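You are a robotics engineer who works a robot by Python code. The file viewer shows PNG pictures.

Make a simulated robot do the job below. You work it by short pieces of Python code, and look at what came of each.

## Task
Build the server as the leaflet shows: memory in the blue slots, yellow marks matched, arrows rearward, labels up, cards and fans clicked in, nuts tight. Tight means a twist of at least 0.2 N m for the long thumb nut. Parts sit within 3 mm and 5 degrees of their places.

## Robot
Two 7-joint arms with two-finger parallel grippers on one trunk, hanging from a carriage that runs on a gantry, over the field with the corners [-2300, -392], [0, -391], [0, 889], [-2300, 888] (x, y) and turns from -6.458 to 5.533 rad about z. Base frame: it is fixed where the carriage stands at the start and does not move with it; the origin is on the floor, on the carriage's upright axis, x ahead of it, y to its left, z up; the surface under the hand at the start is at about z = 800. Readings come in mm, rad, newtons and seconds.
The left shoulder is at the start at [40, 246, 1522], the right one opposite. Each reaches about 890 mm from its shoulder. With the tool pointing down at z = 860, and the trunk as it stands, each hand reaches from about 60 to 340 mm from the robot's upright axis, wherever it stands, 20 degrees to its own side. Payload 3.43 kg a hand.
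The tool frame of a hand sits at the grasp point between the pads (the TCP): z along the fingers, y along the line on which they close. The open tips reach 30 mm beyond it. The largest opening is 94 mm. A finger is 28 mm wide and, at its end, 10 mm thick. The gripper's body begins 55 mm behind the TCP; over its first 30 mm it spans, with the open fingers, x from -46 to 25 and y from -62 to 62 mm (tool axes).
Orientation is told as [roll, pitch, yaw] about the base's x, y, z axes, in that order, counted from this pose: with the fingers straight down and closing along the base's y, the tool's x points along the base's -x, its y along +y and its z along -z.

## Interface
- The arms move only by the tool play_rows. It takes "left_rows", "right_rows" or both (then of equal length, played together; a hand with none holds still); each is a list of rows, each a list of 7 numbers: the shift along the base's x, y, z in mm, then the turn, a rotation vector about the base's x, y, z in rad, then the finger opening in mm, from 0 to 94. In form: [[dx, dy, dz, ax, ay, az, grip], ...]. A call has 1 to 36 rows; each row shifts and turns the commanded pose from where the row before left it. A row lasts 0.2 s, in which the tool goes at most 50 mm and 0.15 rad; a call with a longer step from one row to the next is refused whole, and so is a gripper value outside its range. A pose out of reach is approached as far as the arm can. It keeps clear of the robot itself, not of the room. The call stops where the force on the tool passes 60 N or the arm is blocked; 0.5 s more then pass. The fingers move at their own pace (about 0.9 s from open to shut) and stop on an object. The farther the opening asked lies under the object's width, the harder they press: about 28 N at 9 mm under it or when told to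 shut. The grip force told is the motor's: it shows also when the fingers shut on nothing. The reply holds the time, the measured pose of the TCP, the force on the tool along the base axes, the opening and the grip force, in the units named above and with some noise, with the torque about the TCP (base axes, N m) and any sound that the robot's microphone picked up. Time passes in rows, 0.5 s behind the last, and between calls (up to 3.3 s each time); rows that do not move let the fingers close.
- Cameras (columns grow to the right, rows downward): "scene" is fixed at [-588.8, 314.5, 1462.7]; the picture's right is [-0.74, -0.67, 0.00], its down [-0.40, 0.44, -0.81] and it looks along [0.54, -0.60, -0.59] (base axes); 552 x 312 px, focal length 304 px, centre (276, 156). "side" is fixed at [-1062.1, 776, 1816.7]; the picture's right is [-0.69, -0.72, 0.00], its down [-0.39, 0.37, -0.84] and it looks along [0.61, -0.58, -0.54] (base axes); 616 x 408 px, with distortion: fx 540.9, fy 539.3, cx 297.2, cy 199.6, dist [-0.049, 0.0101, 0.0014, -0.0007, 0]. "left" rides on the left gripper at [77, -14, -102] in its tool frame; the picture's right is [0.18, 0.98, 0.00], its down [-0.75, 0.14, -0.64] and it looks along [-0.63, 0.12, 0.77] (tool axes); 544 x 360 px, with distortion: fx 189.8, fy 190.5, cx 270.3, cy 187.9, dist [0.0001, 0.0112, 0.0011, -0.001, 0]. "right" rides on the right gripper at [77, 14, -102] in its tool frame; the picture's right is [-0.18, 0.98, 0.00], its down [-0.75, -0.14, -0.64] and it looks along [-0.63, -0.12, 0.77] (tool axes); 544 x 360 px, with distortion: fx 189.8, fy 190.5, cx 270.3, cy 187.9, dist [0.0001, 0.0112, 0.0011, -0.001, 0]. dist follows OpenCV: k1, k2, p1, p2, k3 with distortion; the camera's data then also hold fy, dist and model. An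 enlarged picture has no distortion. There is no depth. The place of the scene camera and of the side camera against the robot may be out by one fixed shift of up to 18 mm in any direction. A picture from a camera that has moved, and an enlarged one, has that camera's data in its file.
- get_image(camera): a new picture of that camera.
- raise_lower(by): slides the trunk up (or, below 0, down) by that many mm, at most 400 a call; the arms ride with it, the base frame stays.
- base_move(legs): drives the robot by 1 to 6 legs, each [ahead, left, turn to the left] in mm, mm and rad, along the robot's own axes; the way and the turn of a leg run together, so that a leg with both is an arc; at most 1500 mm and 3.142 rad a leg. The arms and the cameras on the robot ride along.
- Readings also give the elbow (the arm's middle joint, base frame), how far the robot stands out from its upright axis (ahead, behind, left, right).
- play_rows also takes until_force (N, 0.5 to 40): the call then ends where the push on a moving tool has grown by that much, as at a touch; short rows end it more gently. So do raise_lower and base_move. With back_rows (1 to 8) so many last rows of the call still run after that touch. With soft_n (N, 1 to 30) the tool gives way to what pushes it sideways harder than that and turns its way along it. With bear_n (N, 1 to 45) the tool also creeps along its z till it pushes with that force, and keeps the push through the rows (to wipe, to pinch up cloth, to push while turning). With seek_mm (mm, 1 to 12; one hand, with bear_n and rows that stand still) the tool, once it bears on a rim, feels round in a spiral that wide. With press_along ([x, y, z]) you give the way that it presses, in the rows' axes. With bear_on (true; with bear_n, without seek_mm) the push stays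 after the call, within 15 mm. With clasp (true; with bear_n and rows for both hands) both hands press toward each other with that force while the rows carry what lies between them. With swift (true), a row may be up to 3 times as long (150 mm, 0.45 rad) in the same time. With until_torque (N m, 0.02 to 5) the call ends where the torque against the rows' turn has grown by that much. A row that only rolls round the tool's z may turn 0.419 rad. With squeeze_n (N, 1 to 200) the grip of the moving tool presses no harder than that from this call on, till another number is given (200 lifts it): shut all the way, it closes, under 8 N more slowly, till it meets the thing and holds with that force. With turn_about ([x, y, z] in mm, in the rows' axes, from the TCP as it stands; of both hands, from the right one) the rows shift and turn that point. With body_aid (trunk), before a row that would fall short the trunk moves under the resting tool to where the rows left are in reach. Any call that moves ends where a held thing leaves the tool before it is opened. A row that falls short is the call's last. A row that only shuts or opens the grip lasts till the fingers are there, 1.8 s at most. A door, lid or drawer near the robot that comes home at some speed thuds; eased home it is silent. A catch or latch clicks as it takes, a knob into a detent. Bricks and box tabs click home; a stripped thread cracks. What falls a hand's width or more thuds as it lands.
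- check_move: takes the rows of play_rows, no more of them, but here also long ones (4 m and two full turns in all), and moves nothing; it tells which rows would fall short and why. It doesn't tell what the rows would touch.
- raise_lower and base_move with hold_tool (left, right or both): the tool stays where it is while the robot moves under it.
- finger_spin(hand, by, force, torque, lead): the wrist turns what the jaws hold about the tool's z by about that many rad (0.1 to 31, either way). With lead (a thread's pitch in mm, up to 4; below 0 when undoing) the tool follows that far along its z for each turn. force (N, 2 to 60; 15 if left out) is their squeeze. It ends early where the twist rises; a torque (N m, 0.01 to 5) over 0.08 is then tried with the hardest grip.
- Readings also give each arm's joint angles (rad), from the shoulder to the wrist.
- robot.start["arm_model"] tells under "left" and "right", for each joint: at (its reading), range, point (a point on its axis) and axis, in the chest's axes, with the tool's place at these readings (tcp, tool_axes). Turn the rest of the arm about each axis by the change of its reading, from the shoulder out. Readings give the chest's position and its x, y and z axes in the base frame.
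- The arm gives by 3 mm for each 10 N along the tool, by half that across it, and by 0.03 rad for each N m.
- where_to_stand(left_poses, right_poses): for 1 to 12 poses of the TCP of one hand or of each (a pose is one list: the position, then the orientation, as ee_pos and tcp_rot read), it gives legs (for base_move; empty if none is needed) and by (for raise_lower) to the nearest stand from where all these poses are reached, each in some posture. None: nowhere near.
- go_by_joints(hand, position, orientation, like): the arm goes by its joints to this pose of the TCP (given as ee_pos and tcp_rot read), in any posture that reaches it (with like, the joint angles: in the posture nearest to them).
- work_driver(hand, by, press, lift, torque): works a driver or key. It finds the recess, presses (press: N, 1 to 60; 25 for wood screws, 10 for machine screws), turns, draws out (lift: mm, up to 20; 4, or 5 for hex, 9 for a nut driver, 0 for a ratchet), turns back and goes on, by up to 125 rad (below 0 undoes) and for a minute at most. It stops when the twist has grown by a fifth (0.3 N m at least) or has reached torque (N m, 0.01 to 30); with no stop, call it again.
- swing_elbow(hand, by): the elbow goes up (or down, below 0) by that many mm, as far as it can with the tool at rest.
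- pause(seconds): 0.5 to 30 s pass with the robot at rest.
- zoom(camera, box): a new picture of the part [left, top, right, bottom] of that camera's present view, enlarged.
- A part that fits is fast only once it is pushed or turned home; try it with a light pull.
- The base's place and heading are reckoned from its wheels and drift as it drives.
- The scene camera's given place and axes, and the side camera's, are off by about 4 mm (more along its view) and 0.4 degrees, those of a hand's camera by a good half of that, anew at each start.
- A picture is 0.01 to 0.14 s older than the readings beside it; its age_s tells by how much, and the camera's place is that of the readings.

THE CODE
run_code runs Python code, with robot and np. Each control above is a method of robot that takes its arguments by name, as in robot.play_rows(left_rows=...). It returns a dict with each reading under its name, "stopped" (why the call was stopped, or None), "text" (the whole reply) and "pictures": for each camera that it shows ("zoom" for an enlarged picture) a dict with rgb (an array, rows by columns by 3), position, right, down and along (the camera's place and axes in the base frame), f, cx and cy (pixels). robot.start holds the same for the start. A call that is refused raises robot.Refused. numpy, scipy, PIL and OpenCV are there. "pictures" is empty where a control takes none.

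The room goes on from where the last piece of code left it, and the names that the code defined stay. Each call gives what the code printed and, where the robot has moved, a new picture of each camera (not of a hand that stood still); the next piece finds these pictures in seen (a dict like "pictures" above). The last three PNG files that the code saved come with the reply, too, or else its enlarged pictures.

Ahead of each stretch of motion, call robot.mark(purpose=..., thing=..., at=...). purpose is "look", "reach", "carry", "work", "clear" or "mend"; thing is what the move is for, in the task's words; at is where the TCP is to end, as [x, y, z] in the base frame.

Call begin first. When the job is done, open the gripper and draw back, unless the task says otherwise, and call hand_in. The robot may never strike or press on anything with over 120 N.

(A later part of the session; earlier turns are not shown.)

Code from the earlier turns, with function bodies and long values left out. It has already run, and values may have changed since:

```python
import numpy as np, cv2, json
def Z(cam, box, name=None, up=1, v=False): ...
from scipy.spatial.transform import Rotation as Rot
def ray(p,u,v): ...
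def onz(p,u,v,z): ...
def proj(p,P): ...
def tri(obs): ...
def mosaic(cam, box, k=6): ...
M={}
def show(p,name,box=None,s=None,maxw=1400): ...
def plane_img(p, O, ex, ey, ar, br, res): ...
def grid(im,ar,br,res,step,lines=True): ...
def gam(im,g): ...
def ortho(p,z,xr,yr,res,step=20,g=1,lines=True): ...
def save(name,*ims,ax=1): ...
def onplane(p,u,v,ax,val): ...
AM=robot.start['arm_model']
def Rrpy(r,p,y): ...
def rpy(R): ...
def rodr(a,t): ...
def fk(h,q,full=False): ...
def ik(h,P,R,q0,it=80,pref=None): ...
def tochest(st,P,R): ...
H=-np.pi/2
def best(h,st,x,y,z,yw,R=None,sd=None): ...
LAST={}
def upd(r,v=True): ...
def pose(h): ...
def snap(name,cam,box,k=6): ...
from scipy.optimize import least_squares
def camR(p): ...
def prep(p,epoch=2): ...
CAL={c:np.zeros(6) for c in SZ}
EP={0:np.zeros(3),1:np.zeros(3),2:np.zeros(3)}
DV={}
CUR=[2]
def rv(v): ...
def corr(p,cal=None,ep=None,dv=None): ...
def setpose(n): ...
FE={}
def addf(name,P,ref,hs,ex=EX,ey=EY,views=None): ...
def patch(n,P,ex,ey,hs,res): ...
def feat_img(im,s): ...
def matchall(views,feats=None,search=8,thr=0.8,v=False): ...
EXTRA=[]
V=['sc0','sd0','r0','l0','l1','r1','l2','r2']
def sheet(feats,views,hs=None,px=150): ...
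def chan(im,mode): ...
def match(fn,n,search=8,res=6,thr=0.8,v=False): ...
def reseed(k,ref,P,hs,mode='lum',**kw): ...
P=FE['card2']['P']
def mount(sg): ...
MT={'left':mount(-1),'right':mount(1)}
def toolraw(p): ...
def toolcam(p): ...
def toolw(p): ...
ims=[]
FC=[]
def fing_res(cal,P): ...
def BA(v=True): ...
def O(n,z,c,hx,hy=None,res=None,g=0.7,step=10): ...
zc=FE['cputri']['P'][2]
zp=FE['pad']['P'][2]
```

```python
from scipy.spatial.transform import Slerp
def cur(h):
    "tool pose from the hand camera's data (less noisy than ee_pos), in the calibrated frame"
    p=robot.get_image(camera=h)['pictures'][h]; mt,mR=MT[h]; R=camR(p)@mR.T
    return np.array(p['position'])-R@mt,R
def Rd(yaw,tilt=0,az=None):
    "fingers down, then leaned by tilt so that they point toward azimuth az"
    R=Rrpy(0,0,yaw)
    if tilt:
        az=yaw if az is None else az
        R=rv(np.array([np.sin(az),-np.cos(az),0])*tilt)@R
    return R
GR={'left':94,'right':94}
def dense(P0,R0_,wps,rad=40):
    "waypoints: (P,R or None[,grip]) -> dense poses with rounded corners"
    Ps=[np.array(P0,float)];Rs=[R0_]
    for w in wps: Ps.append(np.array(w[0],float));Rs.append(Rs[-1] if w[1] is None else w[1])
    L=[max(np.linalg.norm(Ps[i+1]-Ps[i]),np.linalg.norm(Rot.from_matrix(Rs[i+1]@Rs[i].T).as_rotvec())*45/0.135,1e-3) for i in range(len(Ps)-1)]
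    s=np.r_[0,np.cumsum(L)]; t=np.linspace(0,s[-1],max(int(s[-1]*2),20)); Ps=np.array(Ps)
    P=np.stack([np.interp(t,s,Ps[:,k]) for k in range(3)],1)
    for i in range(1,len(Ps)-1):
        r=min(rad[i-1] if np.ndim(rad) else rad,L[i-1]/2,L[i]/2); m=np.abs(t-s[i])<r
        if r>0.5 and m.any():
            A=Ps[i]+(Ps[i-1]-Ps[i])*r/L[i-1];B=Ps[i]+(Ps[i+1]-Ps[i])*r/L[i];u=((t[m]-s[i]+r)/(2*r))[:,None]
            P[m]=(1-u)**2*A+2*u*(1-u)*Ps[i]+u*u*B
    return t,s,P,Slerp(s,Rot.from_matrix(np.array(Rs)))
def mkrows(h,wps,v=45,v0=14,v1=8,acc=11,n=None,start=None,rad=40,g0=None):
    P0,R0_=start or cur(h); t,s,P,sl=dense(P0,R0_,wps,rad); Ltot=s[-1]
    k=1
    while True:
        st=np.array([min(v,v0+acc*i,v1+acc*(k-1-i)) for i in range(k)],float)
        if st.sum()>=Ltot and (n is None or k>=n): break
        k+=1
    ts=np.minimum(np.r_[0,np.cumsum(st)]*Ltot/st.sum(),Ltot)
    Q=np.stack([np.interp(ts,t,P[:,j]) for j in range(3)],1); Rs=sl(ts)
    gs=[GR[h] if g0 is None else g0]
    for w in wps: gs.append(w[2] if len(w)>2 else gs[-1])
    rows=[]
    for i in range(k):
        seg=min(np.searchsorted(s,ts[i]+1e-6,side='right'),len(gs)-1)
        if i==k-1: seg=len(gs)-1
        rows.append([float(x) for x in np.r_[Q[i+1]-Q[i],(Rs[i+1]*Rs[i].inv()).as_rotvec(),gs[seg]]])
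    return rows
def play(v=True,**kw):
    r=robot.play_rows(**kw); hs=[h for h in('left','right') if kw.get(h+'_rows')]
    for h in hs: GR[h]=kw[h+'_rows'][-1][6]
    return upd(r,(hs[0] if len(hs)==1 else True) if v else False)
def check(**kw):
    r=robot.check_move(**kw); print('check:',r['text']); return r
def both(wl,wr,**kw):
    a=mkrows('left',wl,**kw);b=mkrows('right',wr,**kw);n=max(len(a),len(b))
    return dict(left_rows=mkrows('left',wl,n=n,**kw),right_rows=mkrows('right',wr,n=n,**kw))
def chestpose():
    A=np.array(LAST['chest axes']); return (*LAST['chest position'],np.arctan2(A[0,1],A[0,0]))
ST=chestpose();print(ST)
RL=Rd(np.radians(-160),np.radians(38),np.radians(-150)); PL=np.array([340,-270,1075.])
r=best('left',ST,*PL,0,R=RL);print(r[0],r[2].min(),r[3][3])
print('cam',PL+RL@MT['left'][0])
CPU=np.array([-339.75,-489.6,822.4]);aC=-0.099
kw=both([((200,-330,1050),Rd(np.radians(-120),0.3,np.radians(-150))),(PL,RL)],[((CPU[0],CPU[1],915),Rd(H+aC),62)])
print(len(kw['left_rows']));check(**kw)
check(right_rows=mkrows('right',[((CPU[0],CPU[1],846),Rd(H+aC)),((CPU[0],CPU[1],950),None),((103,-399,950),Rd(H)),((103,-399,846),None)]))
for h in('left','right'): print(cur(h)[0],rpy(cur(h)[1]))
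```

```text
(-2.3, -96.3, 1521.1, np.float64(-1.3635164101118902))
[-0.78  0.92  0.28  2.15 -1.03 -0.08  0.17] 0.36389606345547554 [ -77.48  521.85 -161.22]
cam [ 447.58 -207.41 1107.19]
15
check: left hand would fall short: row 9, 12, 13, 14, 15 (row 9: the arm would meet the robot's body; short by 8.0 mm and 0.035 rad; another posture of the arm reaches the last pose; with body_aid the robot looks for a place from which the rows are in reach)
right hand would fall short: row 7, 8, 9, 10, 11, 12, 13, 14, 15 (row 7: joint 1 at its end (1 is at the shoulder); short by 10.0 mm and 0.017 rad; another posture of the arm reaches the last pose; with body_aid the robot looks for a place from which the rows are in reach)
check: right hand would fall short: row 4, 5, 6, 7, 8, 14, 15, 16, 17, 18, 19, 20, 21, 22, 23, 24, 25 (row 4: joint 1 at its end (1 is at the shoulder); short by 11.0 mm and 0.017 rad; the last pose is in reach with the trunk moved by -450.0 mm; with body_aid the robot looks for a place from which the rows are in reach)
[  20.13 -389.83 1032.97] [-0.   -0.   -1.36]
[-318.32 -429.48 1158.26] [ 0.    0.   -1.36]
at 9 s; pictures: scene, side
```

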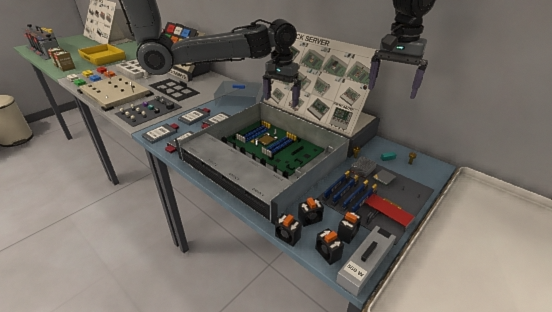

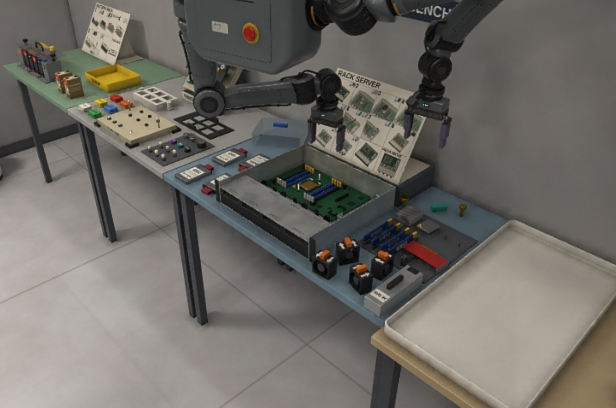

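```python
def toworld(st,P,R=None):
    Rz=rodr([0,0,1],st[3]); W=P@Rz.T+np.array(st[:3]); return W if R is None else (W,Rz@R)
def track(h,q,wps,st=None):
    st=st or chestpose(); q=np.array(q,float); P0,R0_=toworld(st,*fk(h,q)); t,s,P,sl=dense(P0,R0_,wps); rg=np.array(AM[h]['range']); mm=np.full(7,9.);out=[]
    for i in list(range(0,len(t),16))+[len(t)-1]:
        Pc,Rc=tochest(st,P[i],sl(t[i]).as_matrix())
        for k in range(2):
            p,r,pts,axs=fk(h,q,True); e=np.r_[(Pc-p)/1000,Rot.from_matrix(Rc@r.T).as_rotvec()]
            J=np.vstack([np.cross(axs,p-pts).T/1000,axs.T]); q=q+J.T@np.linalg.solve(J@J.T+1e-6*np.eye(6),e)
        mm=np.minimum(mm,np.minimum(q-rg[:,0],rg[:,1]-q)); out.append(q.copy())
    return q,mm,np.array(out)
def family(h,P,R,st=None):
    "postures along the elbow's self-motion"
    st=st or chestpose(); Pc,Rc=tochest(st,P,R); rg=np.array(AM[h]['range']); out=[]
    for s in ([0.3,0.5,0,1.4,0,-1.,0],[0.0,1.0,-0.7,1.8,0,-0.8,1.0],[-0.5,1.6,0,2,-0.5,0,1.5],[0.8,0.7,-1.5,1.8,-0.5,-0.5,2],[0.3,0.5,0,1.4,0,-1.,-2],[0.0,1.0,-0.7,1.8,0,-0.8,-2]):
        q,err,m,_=ik(h,Pc,Rc,s,60)
        if err>1 or any(np.abs(q-o).max()<0.2 for o in out): continue
        for sg in(1,-1):
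            qq=q.copy();prev=None
            for i in range(60):
                p,r,pts,axs=fk(h,qq,True);J=np.vstack([np.cross(axs,p-pts).T/1000,axs.T]);nv=np.linalg.svd(J)[2][-1]
                nv=nv*(sg if prev is None else np.sign(nv@prev));prev=nv
                if i%2==0 and not any(np.abs(qq-o).max()<0.08 for o in out): out.append(qq.copy())
                qq=qq+nv*0.12
                for k in range(2):
                    p,r,pts,axs=fk(h,qq,True);J=np.vstack([np.cross(axs,p-pts).T/1000,axs.T]);e=np.r_[(Pc-p)/1000,Rot.from_matrix(Rc@r.T).as_rotvec()];qq=qq+np.linalg.pinv(J)@e
                if (qq<rg[:,0]).any() or (qq>rg[:,1]).any(): break
    return sorted(out,key=lambda q:q[2])
def marg(h,q): rg=np.array(AM[h]['range']); return np.minimum(q-rg[:,0],rg[:,1]-q).min()
def jpath(h,q0,q1,n=8):
    for u in np.linspace(0,1,n):
        P,R,pts,_=fk(h,np.array(q0)*(1-u)+np.array(q1)*u,True); W,Rw=toworld(chestpose(),P,R)
        print('   ',W.round(),'z-axis',Rw[:,2],'elbow',toworld(chestpose(),pts[3]).round())
qr=np.array(LAST['right_joint angles']);ql=np.array(LAST['left_joint angles'])
print(track('right',qr,[((CPU[0],CPU[1],915),Rd(H+aC))])[:2])
for q in family('right',(CPU[0],CPU[1],915),Rd(H+aC)):
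    a=track('right',q,[((CPU[0],CPU[1],950),None),((103,-399,950),Rd(H)),((103,-399,846),None)])
    print(q,'%.2f'%marg('right',q),'->',a[0],'%.2f'%a[1].min(),a[1].argmin()+1,fk('right',a[0],True)[2][3].round())
print('left');print(track('left',ql,[(PL,RL)])[:2])
for q in family('left',PL,RL): print(q,'%.2f'%marg('left',q),fk('left',q,True)[2][3].round())
```

```text
(array([-1.74,  2.3 ,  0.44,  1.62, -0.31, -0.16,  2.62]), array([-0.59,  0.26,  2.13,  0.12,  0.64,  1.73,  0.38]))
[ 1.29  0.95 -2.47  1.61 -0.45 -0.2   2.49] 0.10 -> [ 0.93 -0.16 -2.22  0.98 -0.81 -0.26  3.03] -0.23 7 [ 293. -166. -213.]
[ 1.18  1.01 -2.29  1.61 -0.52 -0.23  2.42] 0.28 -> [ 0.89 -0.13 -2.12  0.97 -0.84 -0.33  2.94] -0.17 7 [ 287. -176. -223.]
[ 1.07  1.06 -2.11  1.6  -0.59 -0.26  2.35] 0.46 -> [ 0.84 -0.1  -2.01  0.96 -0.87 -0.4   2.85] -0.10 7 [ 280. -185. -233.]
[ 0.95  1.09 -1.93  1.59 -0.65 -0.29  2.29] 0.64 -> [ 0.79 -0.07 -1.9   0.95 -0.89 -0.48  2.76] -0.03 7 [ 272. -193. -243.]
[ 0.82  1.11 -1.74  1.58 -0.7  -0.32  2.24] 0.76 -> [ 0.74 -0.05 -1.8   0.94 -0.9  -0.56  2.67] 0.03 7 [ 262. -200. -253.]
[ 0.68  1.11 -1.56  1.58 -0.75 -0.36  2.18] 0.72 -> [ 0.69 -0.03 -1.69  0.94 -0.91 -0.63  2.58] 0.10 7 [ 252. -206. -263.]
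[ 0.55  1.11 -1.38  1.57 -0.8  -0.39  2.13] 0.67 -> [ 0.64 -0.01 -1.59  0.94 -0.9  -0.71  2.49] 0.14 5 [ 241. -211. -272.]
[ 0.42  1.09 -1.19  1.56 -0.84 -0.43  2.08] 0.62 -> [ 0.59 -0.   -1.49  0.95 -0.89 -0.78  2.4 ] 0.10 5 [ 230. -215. -280.]
[ 0.3   1.07 -1.01  1.55 -0.89 -0.47  2.02] 0.57 -> [ 0.54  0.01 -1.41  0.96 -0.87 -0.84  2.31] 0.07 5 [ 220. -218. -288.]
[ 0.18  1.03 -0.83  1.55 -0.94 -0.52  1.96] 0.53 -> [ 0.5   0.01 -1.34  0.96 -0.85 -0.89  2.24] 0.03 5 [ 210. -220. -294.]
[ 0.07  0.97 -0.65  1.54 -0.99 -0.58  1.89] 0.47 -> [ 0.47  0.02 -1.28  0.97 -0.82 -0.93  2.17] -0.00 5 [ 201. -222. -299.]
[-0.02  0.9  -0.47  1.53 -1.05 -0.65  1.81] 0.42 -> [ 0.44  0.02 -1.23  0.98 -0.8  -0.97  2.11] -0.03 5 [ 194. -223. -303.]
[-0.09  0.81 -0.31  1.51 -1.1  -0.73  1.73] 0.37 -> [ 0.41  0.02 -1.19  0.99 -0.77 -0.99  2.05] -0.05 5 [ 187. -223. -306.]
[-0.14  0.71 -0.15  1.5  -1.15 -0.82  1.63] 0.32 -> [ 0.39  0.02 -1.16  1.   -0.75 -1.02  2.  ] -0.07 5 [ 181. -223. -309.]
[-0.17  0.61 -0.    1.49 -1.19 -0.92  1.52] 0.28 -> [ 0.37  0.02 -1.12  1.01 -0.72 -1.04  1.95] -0.08 5 [ 175. -224. -312.]
[-0.18  0.49  0.14  1.49 -1.21 -1.02  1.4 ] 0.25 -> [ 0.34  0.01 -1.09  1.02 -0.69 -1.07  1.89] -0.08 5 [ 168. -223. -315.]
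[-0.18  0.38  0.27  1.49 -1.21 -1.13  1.27] 0.25 -> [ 0.31  0.01 -1.05  1.03 -0.64 -1.1   1.82] -0.08 5 [ 160. -223. -318.]
[-0.18  0.28  0.38  1.5  -1.18 -1.22  1.12] 0.29 -> [ 0.28  0.01 -1.01  1.04 -0.58 -1.12  1.73] -0.06 5 [ 150. -222. -321.]
[-0.17  0.19  0.47  1.51 -1.1  -1.3   0.95] 0.37 -> [ 0.24 -0.   -0.96  1.06 -0.51 -1.15  1.62] 0.11 5 [ 139. -220. -325.]
[-0.11 -0.14  0.5   1.61  0.52 -1.43 -0.72] 0.26 -> [-0.02 -0.32 -0.55  1.03  0.65 -1.09  0.19] 0.08 2 [  59. -125. -317.]
[-0.07 -0.16  0.5   1.59  0.69 -1.41 -0.89] 0.25 -> [-0.03 -0.38 -0.47  1.    0.73 -1.03  0.05] 0.03 2 [  58. -108. -311.]
[-0.13 -0.13  0.5   1.62  0.35 -1.44 -0.56] 0.27 -> [-0.01 -0.26 -0.62  1.05  0.54 -1.14  0.34] 0.14 2 [  62. -141. -323.]
[-0.15 -0.11  0.52  1.63  0.18 -1.44 -0.39] 0.29 -> [ 0.01 -0.21 -0.68  1.07  0.42 -1.18  0.5 ] 0.19 2 [  66. -157. -327.]
[-0.03 -0.17  0.52  1.56  0.84 -1.39 -1.06] 0.23 -> [-0.03 -0.44 -0.39  0.98  0.79 -0.97 -0.08] -0.03 2 [  59.  -93. -303.]
[-0.17  0.11  0.53  1.54 -0.98 -1.35  0.77] 0.48 -> [ 0.2  -0.01 -0.92  1.07 -0.42 -1.18  1.51] 0.33 5 [ 127. -217. -328.]
[-0.16 -0.1   0.53  1.63 -0.   -1.44 -0.23] 0.30 -> [ 0.03 -0.16 -0.72  1.09  0.29 -1.2   0.66] 0.24 2 [  72. -171. -330.]
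[-0.17 -0.08  0.55  1.63 -0.18 -1.44 -0.07] 0.32 -> [ 0.05 -0.12 -0.76  1.1   0.16 -1.22  0.82] 0.28 2 [  79. -183. -332.]
[-0.17  0.06  0.56  1.56 -0.84 -1.39  0.6 ] 0.46 -> [ 0.17 -0.03 -0.88  1.09 -0.32 -1.2   1.38] 0.33 2 [ 116. -213. -330.]
[-0.17 -0.06  0.56  1.62 -0.35 -1.44  0.09] 0.35 -> [ 0.07 -0.09 -0.79  1.11  0.03 -1.22  0.97] 0.29 2 [  87. -193. -333.]
[ 0.02 -0.2   0.57  1.54  0.98 -1.35 -1.24] 0.20 -> [-0.03 -0.51 -0.26  0.96  0.85 -0.88 -0.24] -0.11 2 [  61.  -73. -292.]
[-0.17 -0.03  0.57  1.61 -0.52 -1.43  0.26] 0.38 -> [ 0.1  -0.06 -0.82  1.11 -0.09 -1.22  1.12] 0.30 2 [  96. -201. -333.]
[-0.17  0.01  0.57  1.59 -0.69 -1.41  0.42] 0.41 -> [ 0.13 -0.04 -0.85  1.1  -0.21 -1.21  1.25] 0.31 2 [ 106. -208. -332.]
[ 0.09 -0.24  0.64  1.51  1.1  -1.3  -1.41] 0.17 -> [-0.01 -0.62 -0.05  0.95  0.9  -0.73 -0.44] -0.26 2 [  67.  -48. -275.]
[ 0.17 -0.28  0.74  1.5   1.17 -1.23 -1.57] 0.12 -> [ 0.03 -0.74  0.22  0.94  0.9  -0.56 -0.65] -0.47 2 [  79.  -23. -254.]
[ 0.25 -0.32  0.87  1.49  1.21 -1.14 -1.72] 0.08 -> [ 0.11 -0.84  0.5   0.96  0.87 -0.41 -0.83] -0.64 2 [  94.   -4. -233.]
[ 0.35 -0.36  1.02  1.49  1.21 -1.05 -1.84] 0.04 -> [ 0.21 -0.91  0.77  0.98  0.82 -0.28 -0.99] -0.75 2 [ 109.    8. -216.]
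[ 0.46 -0.39  1.18  1.49  1.2  -0.95 -1.95] 0.01 -> [ 0.32 -0.96  1.02  1.    0.76 -0.19 -1.12] -0.81 2 [ 124.   16. -201.]
left
(array([ 0.21, -0.66,  1.28,  2.19,  0.02, -2.15, -2.66]), array([ 0.49, -0.6 ,  1.29,  0.2 ,  1.02, -0.14,  0.34]))
[ 1.46  1.6  -2.44  2.19 -0.3   0.05  0.39] 0.13 [ 46. 586. -25.]
[ 1.28  1.6  -2.27  2.19 -0.29  0.05  0.39] 0.29 [ 48. 586. -23.]
[ 1.11  1.6  -2.11  2.19 -0.28  0.05  0.4 ] 0.33 [ 49. 586. -22.]
[ 0.94  1.59 -1.94  2.19 -0.27  0.05  0.4 ] 0.33 [ 51. 586. -22.]
[ 0.77  1.59 -1.77  2.19 -0.27  0.05  0.4 ] 0.33 [ 52. 586. -21.]
[ 0.6   1.59 -1.6   2.19 -0.27  0.05  0.4 ] 0.33 [ 53. 586. -20.]
[ 0.43  1.59 -1.43  2.19 -0.26  0.05  0.4 ] 0.32 [ 54. 586. -20.]
[ 0.26  1.59 -1.27  2.19 -0.26  0.05  0.4 ] 0.32 [ 55. 586. -19.]
[ 0.08  1.6  -1.1   2.19 -0.25  0.05  0.41] 0.32 [ 56. 586. -18.]
[-0.09  1.6  -0.93  2.19 -0.24  0.06  0.41] 0.32 [ 57. 586. -17.]
[-0.26  1.6  -0.76  2.19 -0.24  0.06  0.41] 0.32 [ 59. 586. -16.]
[-0.43  1.61 -0.6   2.19 -0.22  0.06  0.41] 0.32 [ 62. 585. -15.]
[-0.61  1.63 -0.43  2.19 -0.2   0.06  0.42] 0.32 [ 66. 585. -12.]
[-0.78  1.66 -0.28  2.19 -0.16  0.06  0.43] 0.32 [ 76. 584.  -6.]
[-1.12  2.01 -0.21  2.19  0.27  0.05  0.58] 0.03 [178. 555.  32.]
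[-0.94  1.74 -0.19  2.19 -0.06  0.06  0.47] 0.21 [101. 581.   6.]
[-1.04  1.87 -0.19  2.19  0.1   0.06  0.52] 0.11 [138. 571.  21.]
[-1.01  1.34  0.18  2.18 -0.54  0.02  0.31] 0.14 [ -4. 577. -64.]
[-0.92  1.2   0.19  2.17 -0.7  -0.    0.26] 0.23 [-34. 565. -95.]
[-1.14  1.45  0.23  2.18 -0.4   0.04  0.36] 0.01 [ 23. 583. -41.]
[-0.85  1.06  0.23  2.16 -0.87 -0.04  0.21] 0.30 [ -59.  546. -127.]
[-0.78  0.92  0.28  2.15 -1.03 -0.08  0.17] 0.36 [ -77.  522. -161.]
[-0.71  0.79  0.33  2.14 -1.19 -0.13  0.13] 0.27 [ -90.  493. -195.]
[-0.65  0.65  0.4   2.12 -1.35 -0.19  0.09] 0.11 [ -95.  462. -226.]
at 9 s; pictures: none, as the robot has not moved
```

```python
qR=ik('right',*tochest(ST,(CPU[0],CPU[1],915),Rd(H+aC)),[-0.17,0.03,0.57,1.58,-0.75,-1.40,0.5],it=14)[0];print(qR)
jpath('right',qr,qR,10)
def handcam(h,P,R):
    mt,mR=MT[h];Rc=R@mR; return dict(position=np.array(P)+R@mt,right=Rc[:,0],down=Rc[:,1],along=Rc[:,2],f=189.8,cx=270.3,cy=187.9)
T=[(103,-399,816),(103,-452,850),(180,-470,830),(-75,-350,816),(180,-257,830),(-130,-257,830),(-35,-420,820)]
for P,yw in(((380,-380,1033),-1.36),((380,-400,1033),-1.9),((380,-400,1033),-2.3),((390,-430,1010),-1.6)):
    print(P,yw,proj(handcam('left',P,Rd(yw)),T).round().tolist())
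    a=track('left',ql,[(P,Rd(yw))]);print(a[0],a[1].min(),fk('left',a[0],True)[2][3])
    check(left_rows=mkrows('left',[(P,Rd(yw))]))
```

```text
[-0.17  0.03  0.57  1.58 -0.75 -1.4   0.5 ]
    [-318. -430. 1158.] z-axis [ 0. -0. -1.] elbow [-514. -355. 1618.]
    [-309. -502. 1159.] z-axis [ 0.08 -0.23 -0.97] elbow [-545. -319. 1566.]
    [-321. -564. 1168.] z-axis [ 0.09 -0.43 -0.9 ] elbow [-561. -283. 1507.]
    [-351. -610. 1174.] z-axis [ 0.03 -0.57 -0.82] elbow [-560. -250. 1444.]
    [-391. -634. 1167.] z-axis [-0.07 -0.63 -0.78] elbow [-543. -221. 1382.]
    [-429. -637. 1143.] z-axis [-0.17 -0.61 -0.77] elbow [-511. -198. 1322.]
    [-453. -619. 1098.] z-axis [-0.24 -0.52 -0.82] elbow [-465. -181. 1270.]
    [-451. -585. 1038.] z-axis [-0.24 -0.38 -0.89] elbow [-407. -169. 1228.]
    [-414. -540.  973.] z-axis [-0.16 -0.2  -0.97] elbow [-340. -163. 1198.]
    [-340. -490.  915.] z-axis [ 0.  0. -1.] elbow [-267. -161. 1183.]
(380, -380, 1033) -1.36 [[60.0, 17.0], [49.0, 68.0], [126.0, 101.0], [-202.0, -159.0], [109.0, -143.0], [-677.0, -647.0], [-85.0, -23.0]]
[-0.2  -0.    0.16  1.97  0.15 -1.77 -0.3 ] 0.23340534582914452 [   2.63  250.69 -338.18]
check: left hand would fall short: row 11, 12 (row 11: the arm would meet the robot's body; short by 17.0 mm and 0.0 rad; another posture of the arm reaches the last pose; with body_aid the robot looks for a place from which the rows are in reach)
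(380, -400, 1033) -1.9 [[107.0, 120.0], [116.0, 157.0], [167.0, 155.0], [-14.0, 105.0], [74.0, -11.0], [-145.0, 40.0], [44.0, 143.0]]
[-0.14 -0.04  0.21  1.92 -0.07 -1.77 -0.69] 0.23387257466518951 [  23.5   237.97 -339.76]
check: left hand would fall short: row 8, 9, 10, 11, 12 (row 8: the arm would meet the robot's body; short by 37.0 mm and 0.052 rad; another posture of the arm reaches the last pose; with body_aid the robot looks for a place from which the rows are in reach)
(380, -400, 1033) -2.3 [[154.0, 170.0], [168.0, 198.0], [204.0, 183.0], [82.0, 189.0], [99.0, 83.0], [12.0, 174.0], [122.0, 203.0]]
[-0.13 -0.08  0.27  1.91 -0.21 -1.78 -1.01] 0.23205916103549007 [  27.13  227.43 -339.5 ]
check: left hand would fall short: row 7, 8, 9, 10, 11, 12 (row 7: the arm would meet the robot's body; short by 35.0 mm and 0.087 rad; another posture of the arm reaches the last pose; with body_aid the robot looks for a place from which the rows are in reach)
(390, -430, 1010) -1.6 [[39.0, 32.0], [40.0, 87.0], [120.0, 107.0], [-201.0, -71.0], [17.0, -200.0], [-611.0, -379.0], [-82.0, 32.0]]
[-0.06 -0.01  0.19  1.77 -0.02 -1.71 -0.41] 0.23513000000000028 [  51.64  247.6  -340.06]
check: every row is in reach
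at 9 s; pictures: scene, side
```

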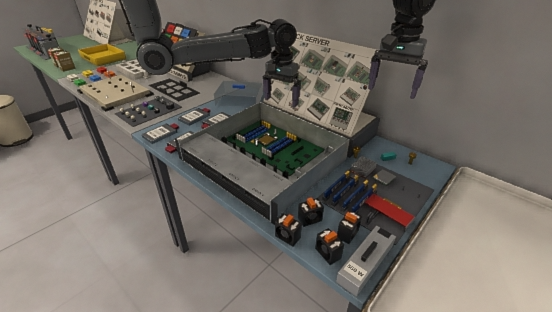

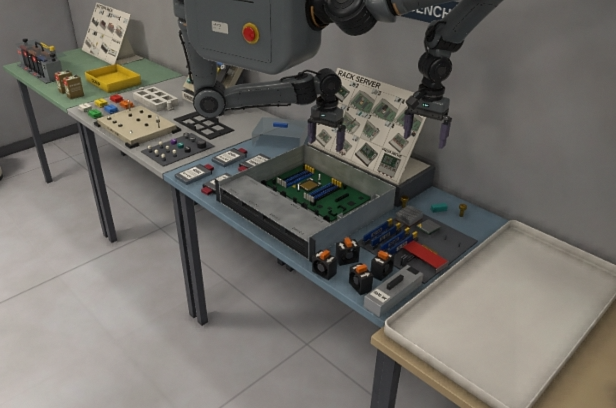

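```python
PL=np.array([385,-425,1010.]);RL=Rd(-1.75)
print(proj(handcam('left',PL,RL),T).round().tolist())
rows=mkrows('left',[(PL,RL)]);c=check(left_rows=rows)
if 'every row' in c['text']:
    robot.mark(purpose='clear',thing='left hand out of the way over the chassis',at=PL.tolist())
    play(left_rows=rows)
    robot.mark(purpose='reach',thing='processor',at=[CPU[0],CPU[1],846])
    r=upd(robot.go_by_joints(hand='right',position=[CPU[0],CPU[1],915],orientation=[0,0,H+aC],like=qR.tolist()))
    for h in('left','right'): print(cur(h)[0],rpy(cur(h)[1])*1000)
```

```text
[[64.0, 77.0], [70.0, 125.0], [138.0, 131.0], [-113.0, 30.0], [24.0, -114.0], [-353.0, -117.0], [-26.0, 94.0]]
check: every row is in reach
t 11.5 stopped: None
  > left joints allow a turn about the tool's z of: [3.316, -4.538]
  > stops so far: 1
  left [ 387.2 -424.7 1010. ] rpy [-0.002, 0.0, -1.753] F [-0.6, 0.9, 0.9] T [-0.03, 0.01, 0.01] w 94.2 gf 0.0 
     q [-0.07, -0.028, 0.209, 1.778, -0.079, -1.707, -0.522]
t 16.1 stopped: None
  > stops so far: 1
  left [ 386.9 -425.1 1010.2] rpy [0.0, 0.0, -1.753] F [0.3, 0.3, 0.7] T [-0.09, -0.03, -0.03] w 94.2 gf 0.0 
     q [-0.07, -0.026, 0.208, 1.778, -0.077, -1.707, -0.52]
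  right [-339.5 -489.4  914.6] rpy [-0.004, 0.001, -1.674] F [-0.7, 0.3, -0.7] T [0.03, 0.0, 0.03] w 93.9 gf 0.0 
     q [-0.171, 0.028, 0.56, 1.576, -0.73, -1.405, 0.483]
  base [-0.3, -97.0, -1.364] chest [-2.3, -96.4, 1521.1]
[ 384.49 -424.11 1009.38] [   -0.86     1.38 -1749.97]
[-340.18 -490.14  914.81] [   -2.15     1.51 -1675.62]
at 16 s; pictures: scene, right, left, side
```

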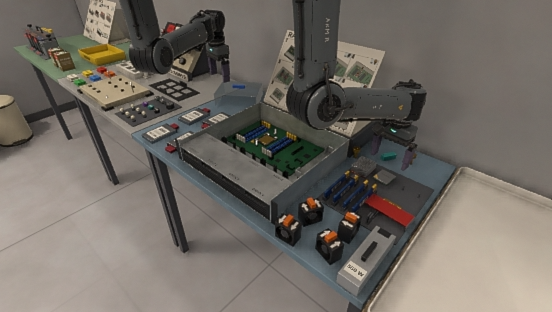

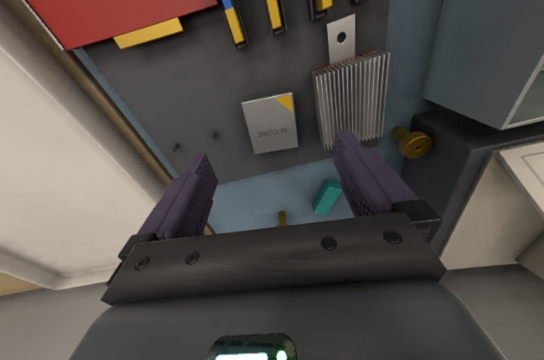

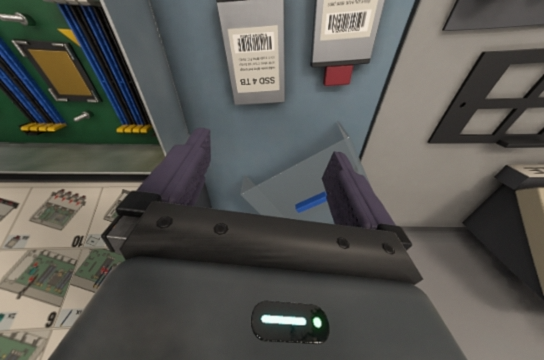

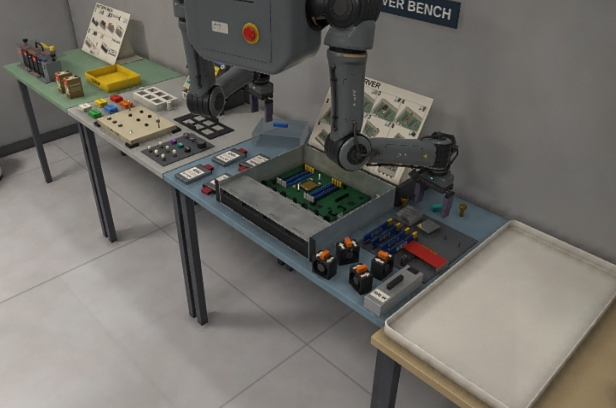

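```python
def snap2(name,cam,box,k=6):
    p=snap(name,cam,box,k); prep(p,CUR[0]); setpose(name); return p
snap2('r3','right',[90,0,470,235]); snap2('l3','left',[0,0,420,235])
reseed('hshole1','r2',onz(M['r2'],*proj(M['r2'],[-263,-436,812])[0],812),9)
FE.pop('hshole1')
reseed('cputxt','r3',[-341,-495.5,822.4],18)
matchall(['r3','l3'],search=5,thr=0.75); matchall(['r1','r2'],['cputxt'],search=5,thr=0.75); BA()
for k in('fing','tri','pad','cputri','cputxt','d1a','card1'): print(k,FE[k]['P'],FE[k].get('sig'),list(FE[k]['obs']))
print(toolw(M['r3'])[0],rpy(toolw(M['r3'])[1]),toolraw(M['r3'])[0]);print(toolw(M['l3'])[0],toolraw(M['l3'])[0])
zc=FE['cputri']['P'][2]
save('a.png',O('r3',zc,(-340,-490),45),O('r2',zc,(-340,-490),45))
show(gam(M['r3']['rgb'],0.7),'b.png',maxw=1500);show(gam(M['l3']['rgb'],0.7),'c.png',maxw=1500)
```

```text
cost 30.0 n 164
scene [ 2.03 -0.48  7.98  0.64 -2.22 -1.62] +- [1.16 1.25 0.91 1.04 1.   0.73]
side [ 5.5   1.99 14.56 -0.61 -0.93 -1.47] +- [1.78 1.87 1.27 0.97 0.96 0.75]
left [-0.74  1.39 -2.76  0.54 -0.12 -3.32] +- [0.15 0.45 0.96 1.22 0.79 0.71]
right [-0.62 -1.25  3.87  2.03  2.97 -2.14] +- [0.17 0.44 0.93 1.16 0.92 0.73]
{0: array([-0.85,  0.71, -0.59]), 1: array([-0.34, -0.52, -0.02])}
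  l0 7 rms 0.03 worst d2b 0.04 [-0.42 -0.49  0.23 -1.66  0.97 -0.53]
  l1 9 rms 0.03 worst d4b 0.04 [ 0.2  -0.32 -0.32 -0.39 -1.02  0.74]
  l2 9 rms 0.02 worst tri 0.03 [ 0.46  0.04 -0.24  0.47 -0.69  0.26]
  l3 6 rms 0.02 worst lf3 0.03 [ 0.11 -0.15  0.28 -0.75  0.06 -0.15]
  r0 8 rms 0.05 worst d3a 0.08 [ 0.39  0.51 -0.31  1.31 -0.83 -0.45]
  r1 14 rms 0.03 worst pad 0.07 [-0.21  0.31  0.13  0.32  0.46  0.12]
  r2 14 rms 0.03 worst chip2 0.05 [-0.42 -0.19  0.1   0.04  0.55  0.16]
  r3 4 rms 0.02 worst card2 0.03 [-0.13  0.32  0.15  0.63  0.5   0.52]
  sc0 17 rms 0.10 worst tri 0.19 
  sd0 19 rms 0.07 worst pad 0.13 
fing [13.68  0.94 29.13] [0.11 0.3  0.65] []
tri [ 137.5  -357.93  811.89] [0.28 0.55 1.01] ['l2', 'sc0', 'sd0', 'l1', 'r1', 'r2', 'l3']
pad [ 104.64 -399.59  815.41] [0.27 0.55 1.01] ['l2', 'sc0', 'sd0', 'l1', 'r1', 'r2', 'l3']
cputri [-322.08 -472.61  822.1 ] [0.28 0.56 1.02] ['r2', 'sd0', 'r1', 'sc0', 'r3']
cputxt [-341.23 -495.18  822.41] [0.31 0.72 1.59] ['r3', 'r1', 'r2']
d1a [ 335.07 -210.85  817.17] [0.41 0.58 1.05] ['r0', 'l0']
card1 [-385.31 -394.55  821.13] [0.31 0.55 1.  ] ['r2', 'sc0', 'sd0', 'r1', 'r3']
[-340.32 -489.76  914.92] [-0.    0.   -1.68] [-340.18 -490.14  914.81]
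[ 384.58 -424.34 1009.72] [ 384.49 -424.11 1009.38]
b.png scale 0.6631299734748011 (928, 1500, 3)
c.png scale 0.6070416835289356 (849, 1500, 3)
at 16 s; pictures: a.png, b.png, c.png
```

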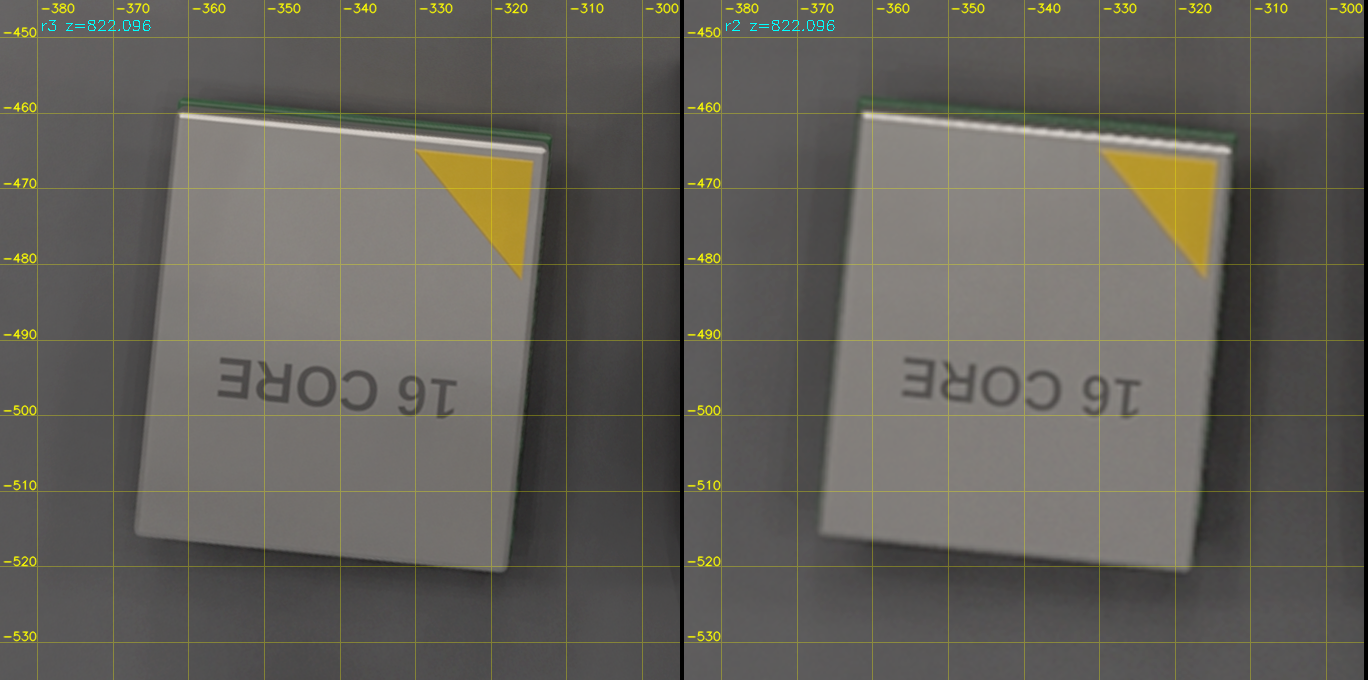

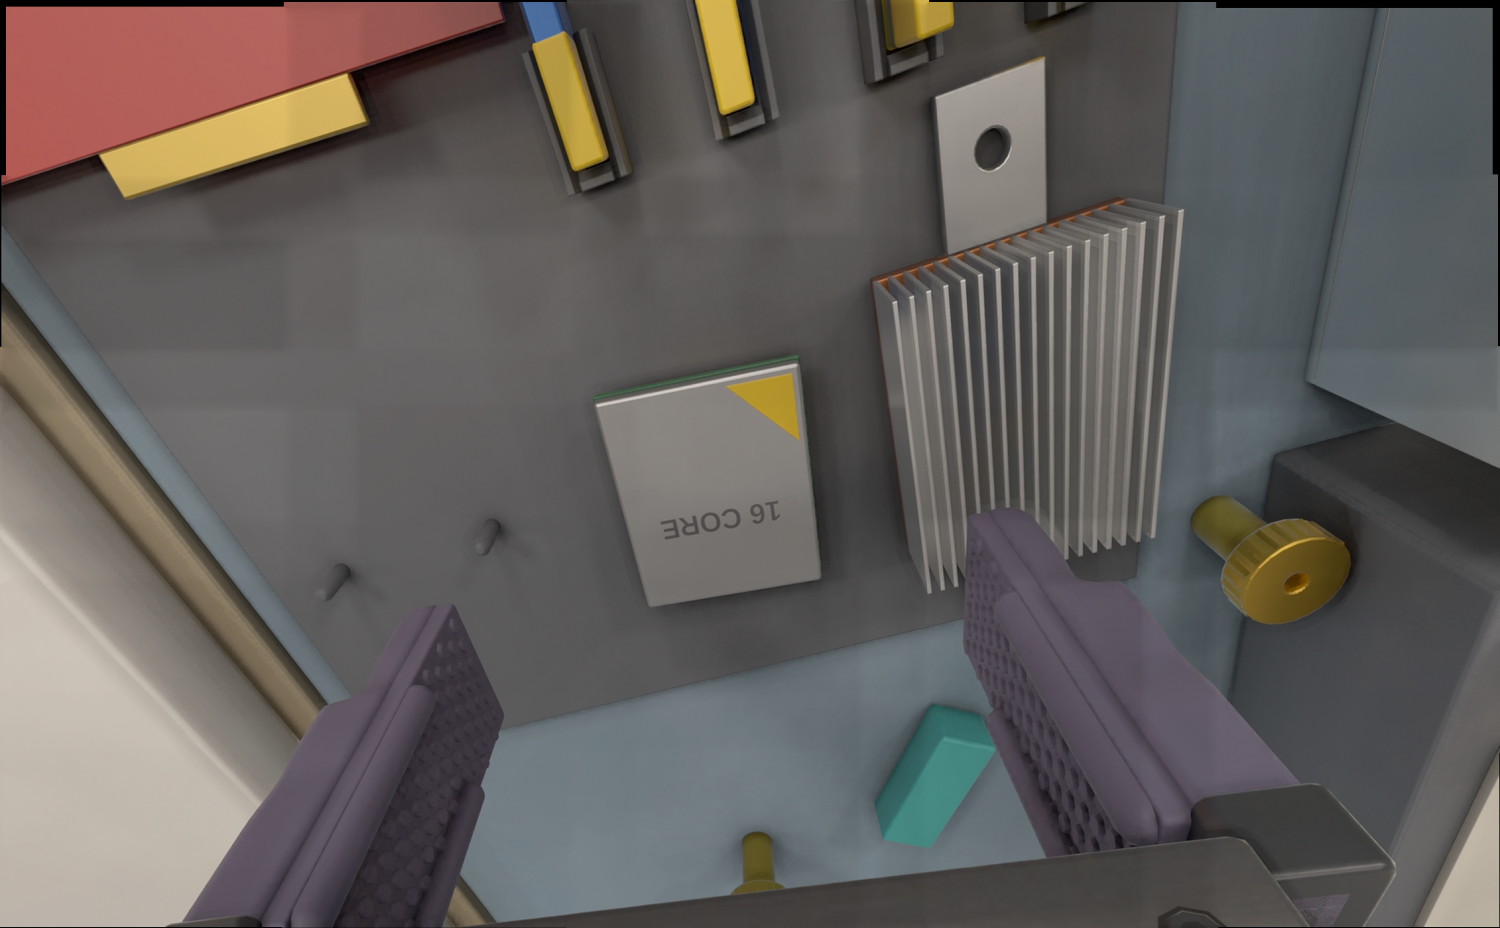

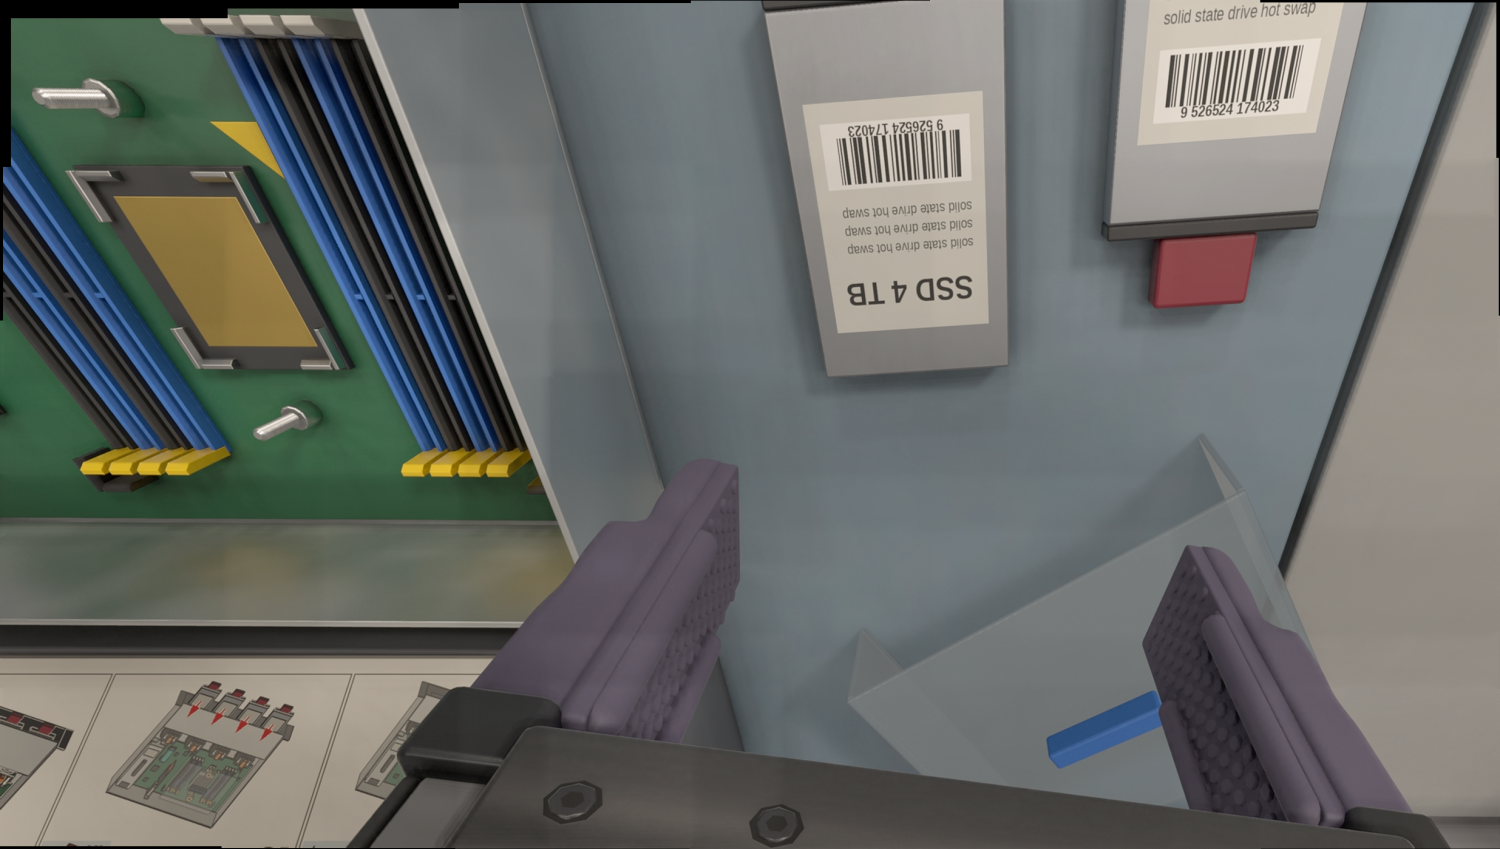

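```python
CPU=np.array([-339.75,-490.35,822.1])
robot.mark(purpose='reach',thing='processor',at=[CPU[0],CPU[1],846])
rows=mkrows('right',[((CPU[0],CPU[1],846),Rd(H+aC),62)],v=14,v0=6,v1=5,acc=4);print(len(rows))
r=play(right_rows=rows,until_force=8)
def loc(name,cam,box,feats=None,k=6,v=True,search=4):
    "picture, then refine its pose against the mapped features"
    p=snap2(name,cam,box,k); ob=[]
    for fn in feats or FE:
        f=FE[fn]
        if f.get('free') or f.get('gone') or 'sig' not in f: continue
        uv=match(fn,name,search,thr=0.85)
        if uv is not None: ob.append((fn,uv))
    if ob:
        P=np.array([FE[fn]['P'] for fn,_ in ob]);U=np.array([u for _,u in ob])
        def res(d,det=False):
            t,R=corr(p,dv=d);Q=(P-t)@R;e=(Q[:,:2]/Q[:,2:]*p['f']+[p['cx'],p['cy']]-U)*Q[:,2:]/p['f']
            return e if det else np.r_[e.ravel()/0.1,d/np.array([.4,.4,.4,1,1,1.])]
        d=least_squares(res,np.zeros(6),loss='soft_l1',f_scale=2).x; DV[name]=d; setpose(name); p['ob']=ob
        if v: print(name,'dv',d,[(fn,round(float(np.linalg.norm(e)),2)) for (fn,_),e in zip(ob,res(d,True))])
    P,R=toolw(p)
    if v: print(name,'tool',P,'rpy mrad',rpy(R)*1000,'raw',toolraw(p)[0])
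    return p
loc('r4','right',[170,90,400,240])
show(gam(M['r4']['rgb'],0.7),'a.png')
snap2('sc4','scene',[340,140,432,192]);show(gam(M['sc4']['rgb'],0.7),'b.png',s=2)
```

```text
7
t 19.3 stopped: None
  > right joints allow a turn about the tool's z of: [2.618, -5.585]
  > stops so far: 1
  right [-339.2 -489.1  845.7] rpy [0.002, -0.001, -1.668] F [0.2, -0.5, -0.3] T [0.03, 0.0, -0.01] w 62.1 gf 0.1 
     q [-0.169, 0.154, 0.379, 1.33, -0.553, -1.169, 0.466]
r4 dv [-0.35  0.97 -0.31  0.6   0.24 -0.12] [('cputri', 0.05)]
r4 tool [-340.02 -489.02  846.3 ] rpy mrad [    3.08    -1.94 -1668.83] raw [-339.64 -490.05  846.65]
a.png scale 1 (896, 1375, 3)
b.png scale 2 (626, 1106, 3)
at 19 s; pictures: scene, right, side, a.png, b.png
```

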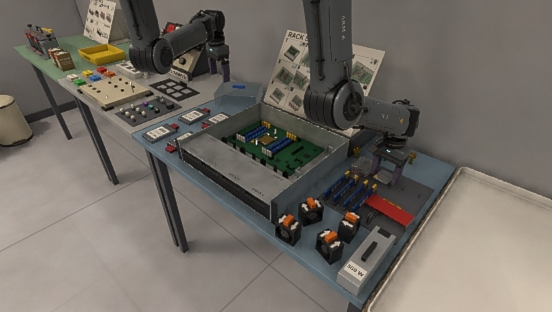

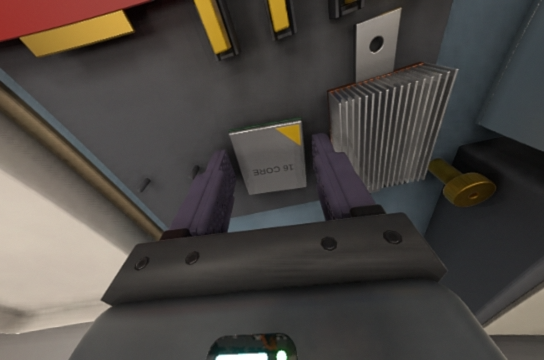

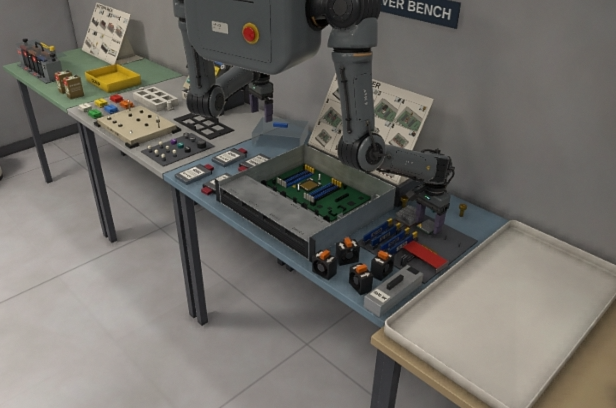

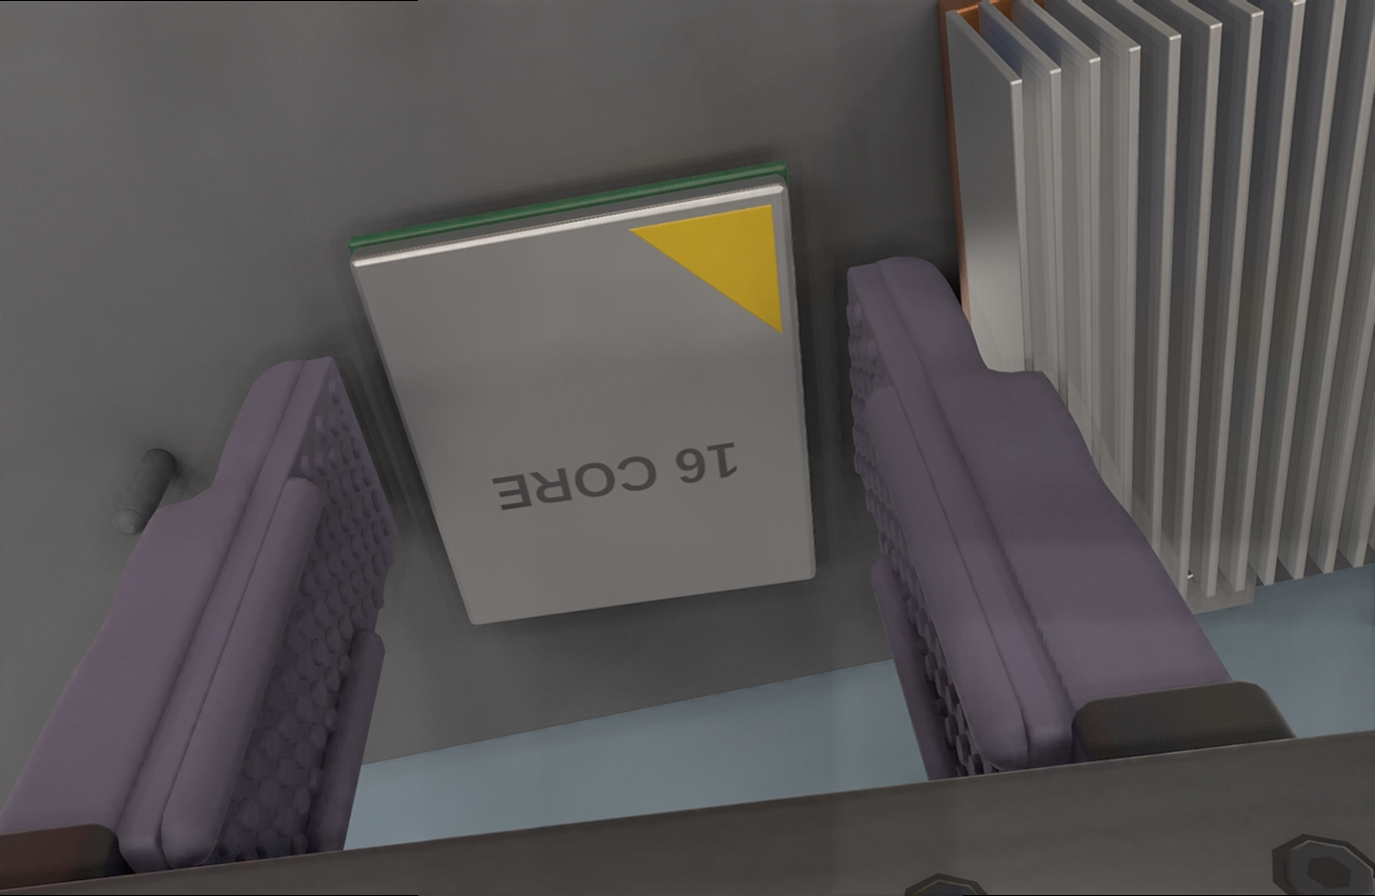

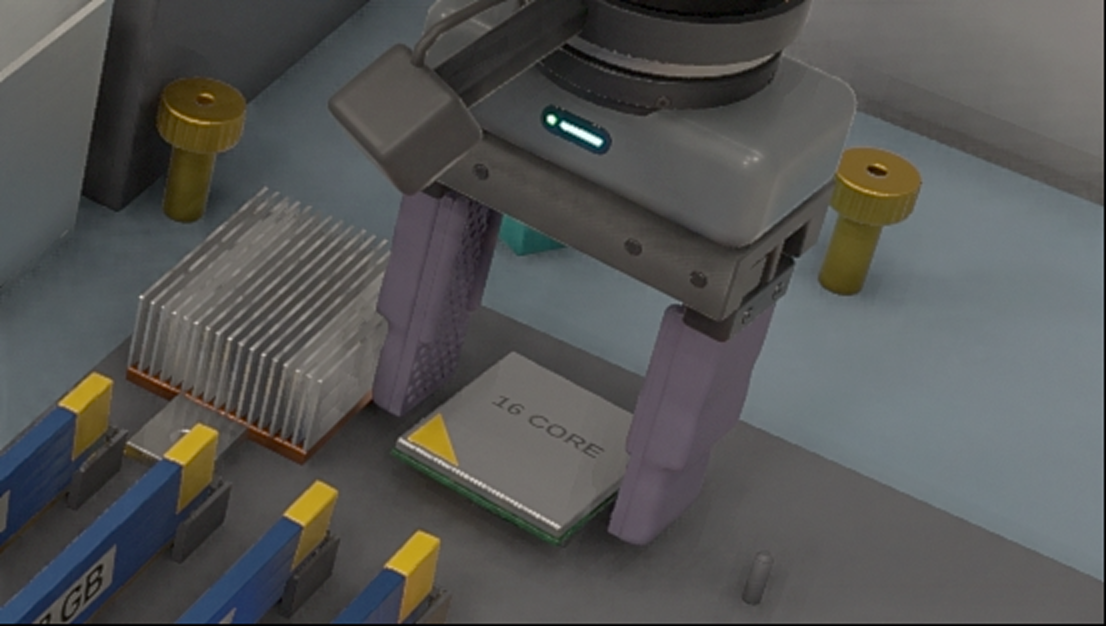

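```python
def box_edges(lo,hi):
    c=np.array([[x,y,z] for x in(lo[0],hi[0]) for y in(lo[1],hi[1]) for z in(lo[2],hi[2])],float)
    return [(c[i],c[j]) for i in range(8) for j in range(i+1,8) if bin(i^j).count('1')==1]
def xf(E,P,R): return [(P+R@a,P+R@b) for a,b in E]
def fing_edges(w): return box_edges((-13.7,w/2+0.9,0),(13.7,w/2+10,29.3))+box_edges((-13.7,-w/2-10,0),(13.7,-w/2-0.9,29.3))
def over(n,Es,c,half,s=4,g=0.7):
    p=M[n] if isinstance(n,str) else n; uv=proj(p,c)[0]; d=(np.array(c)-p['position'])@p['along']; hp=half*p['f']/d; s=340/hp if s is None else s
    W=int(2*hp*s); A=np.array([[s,0,W/2-s*uv[0]],[0,s,W/2-s*uv[1]]]); im=gam(cv2.warpAffine(p['rgb'],A,(W,W),flags=cv2.INTER_CUBIC),g).copy()
    for E,col in zip(Es,[(0,255,255),(255,60,60),(0,255,0),(255,0,255)]):
        for a,b in E:
            q=(proj(p,[a,b])@A[:,:2].T+A[:,2])*16
            cv2.line(im,tuple(int(v) for v in q[0]),tuple(int(v) for v in q[1]),col,1,cv2.LINE_AA,4)
    return im
P,R=toolw(M['r4'])
cpuE=xf(box_edges((-25,-28.5,-5.5),(25,28.5,0)),CPU,rv([0,0,aC]))
save('a.png',over('sc4',[xf(fing_edges(62.1),P,R),cpuE],CPU,55,None),over('r4',[xf(fing_edges(62.1),P,R),cpuE],CPU,48,None))
```

```text
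at 19 s; pictures: a.png
```

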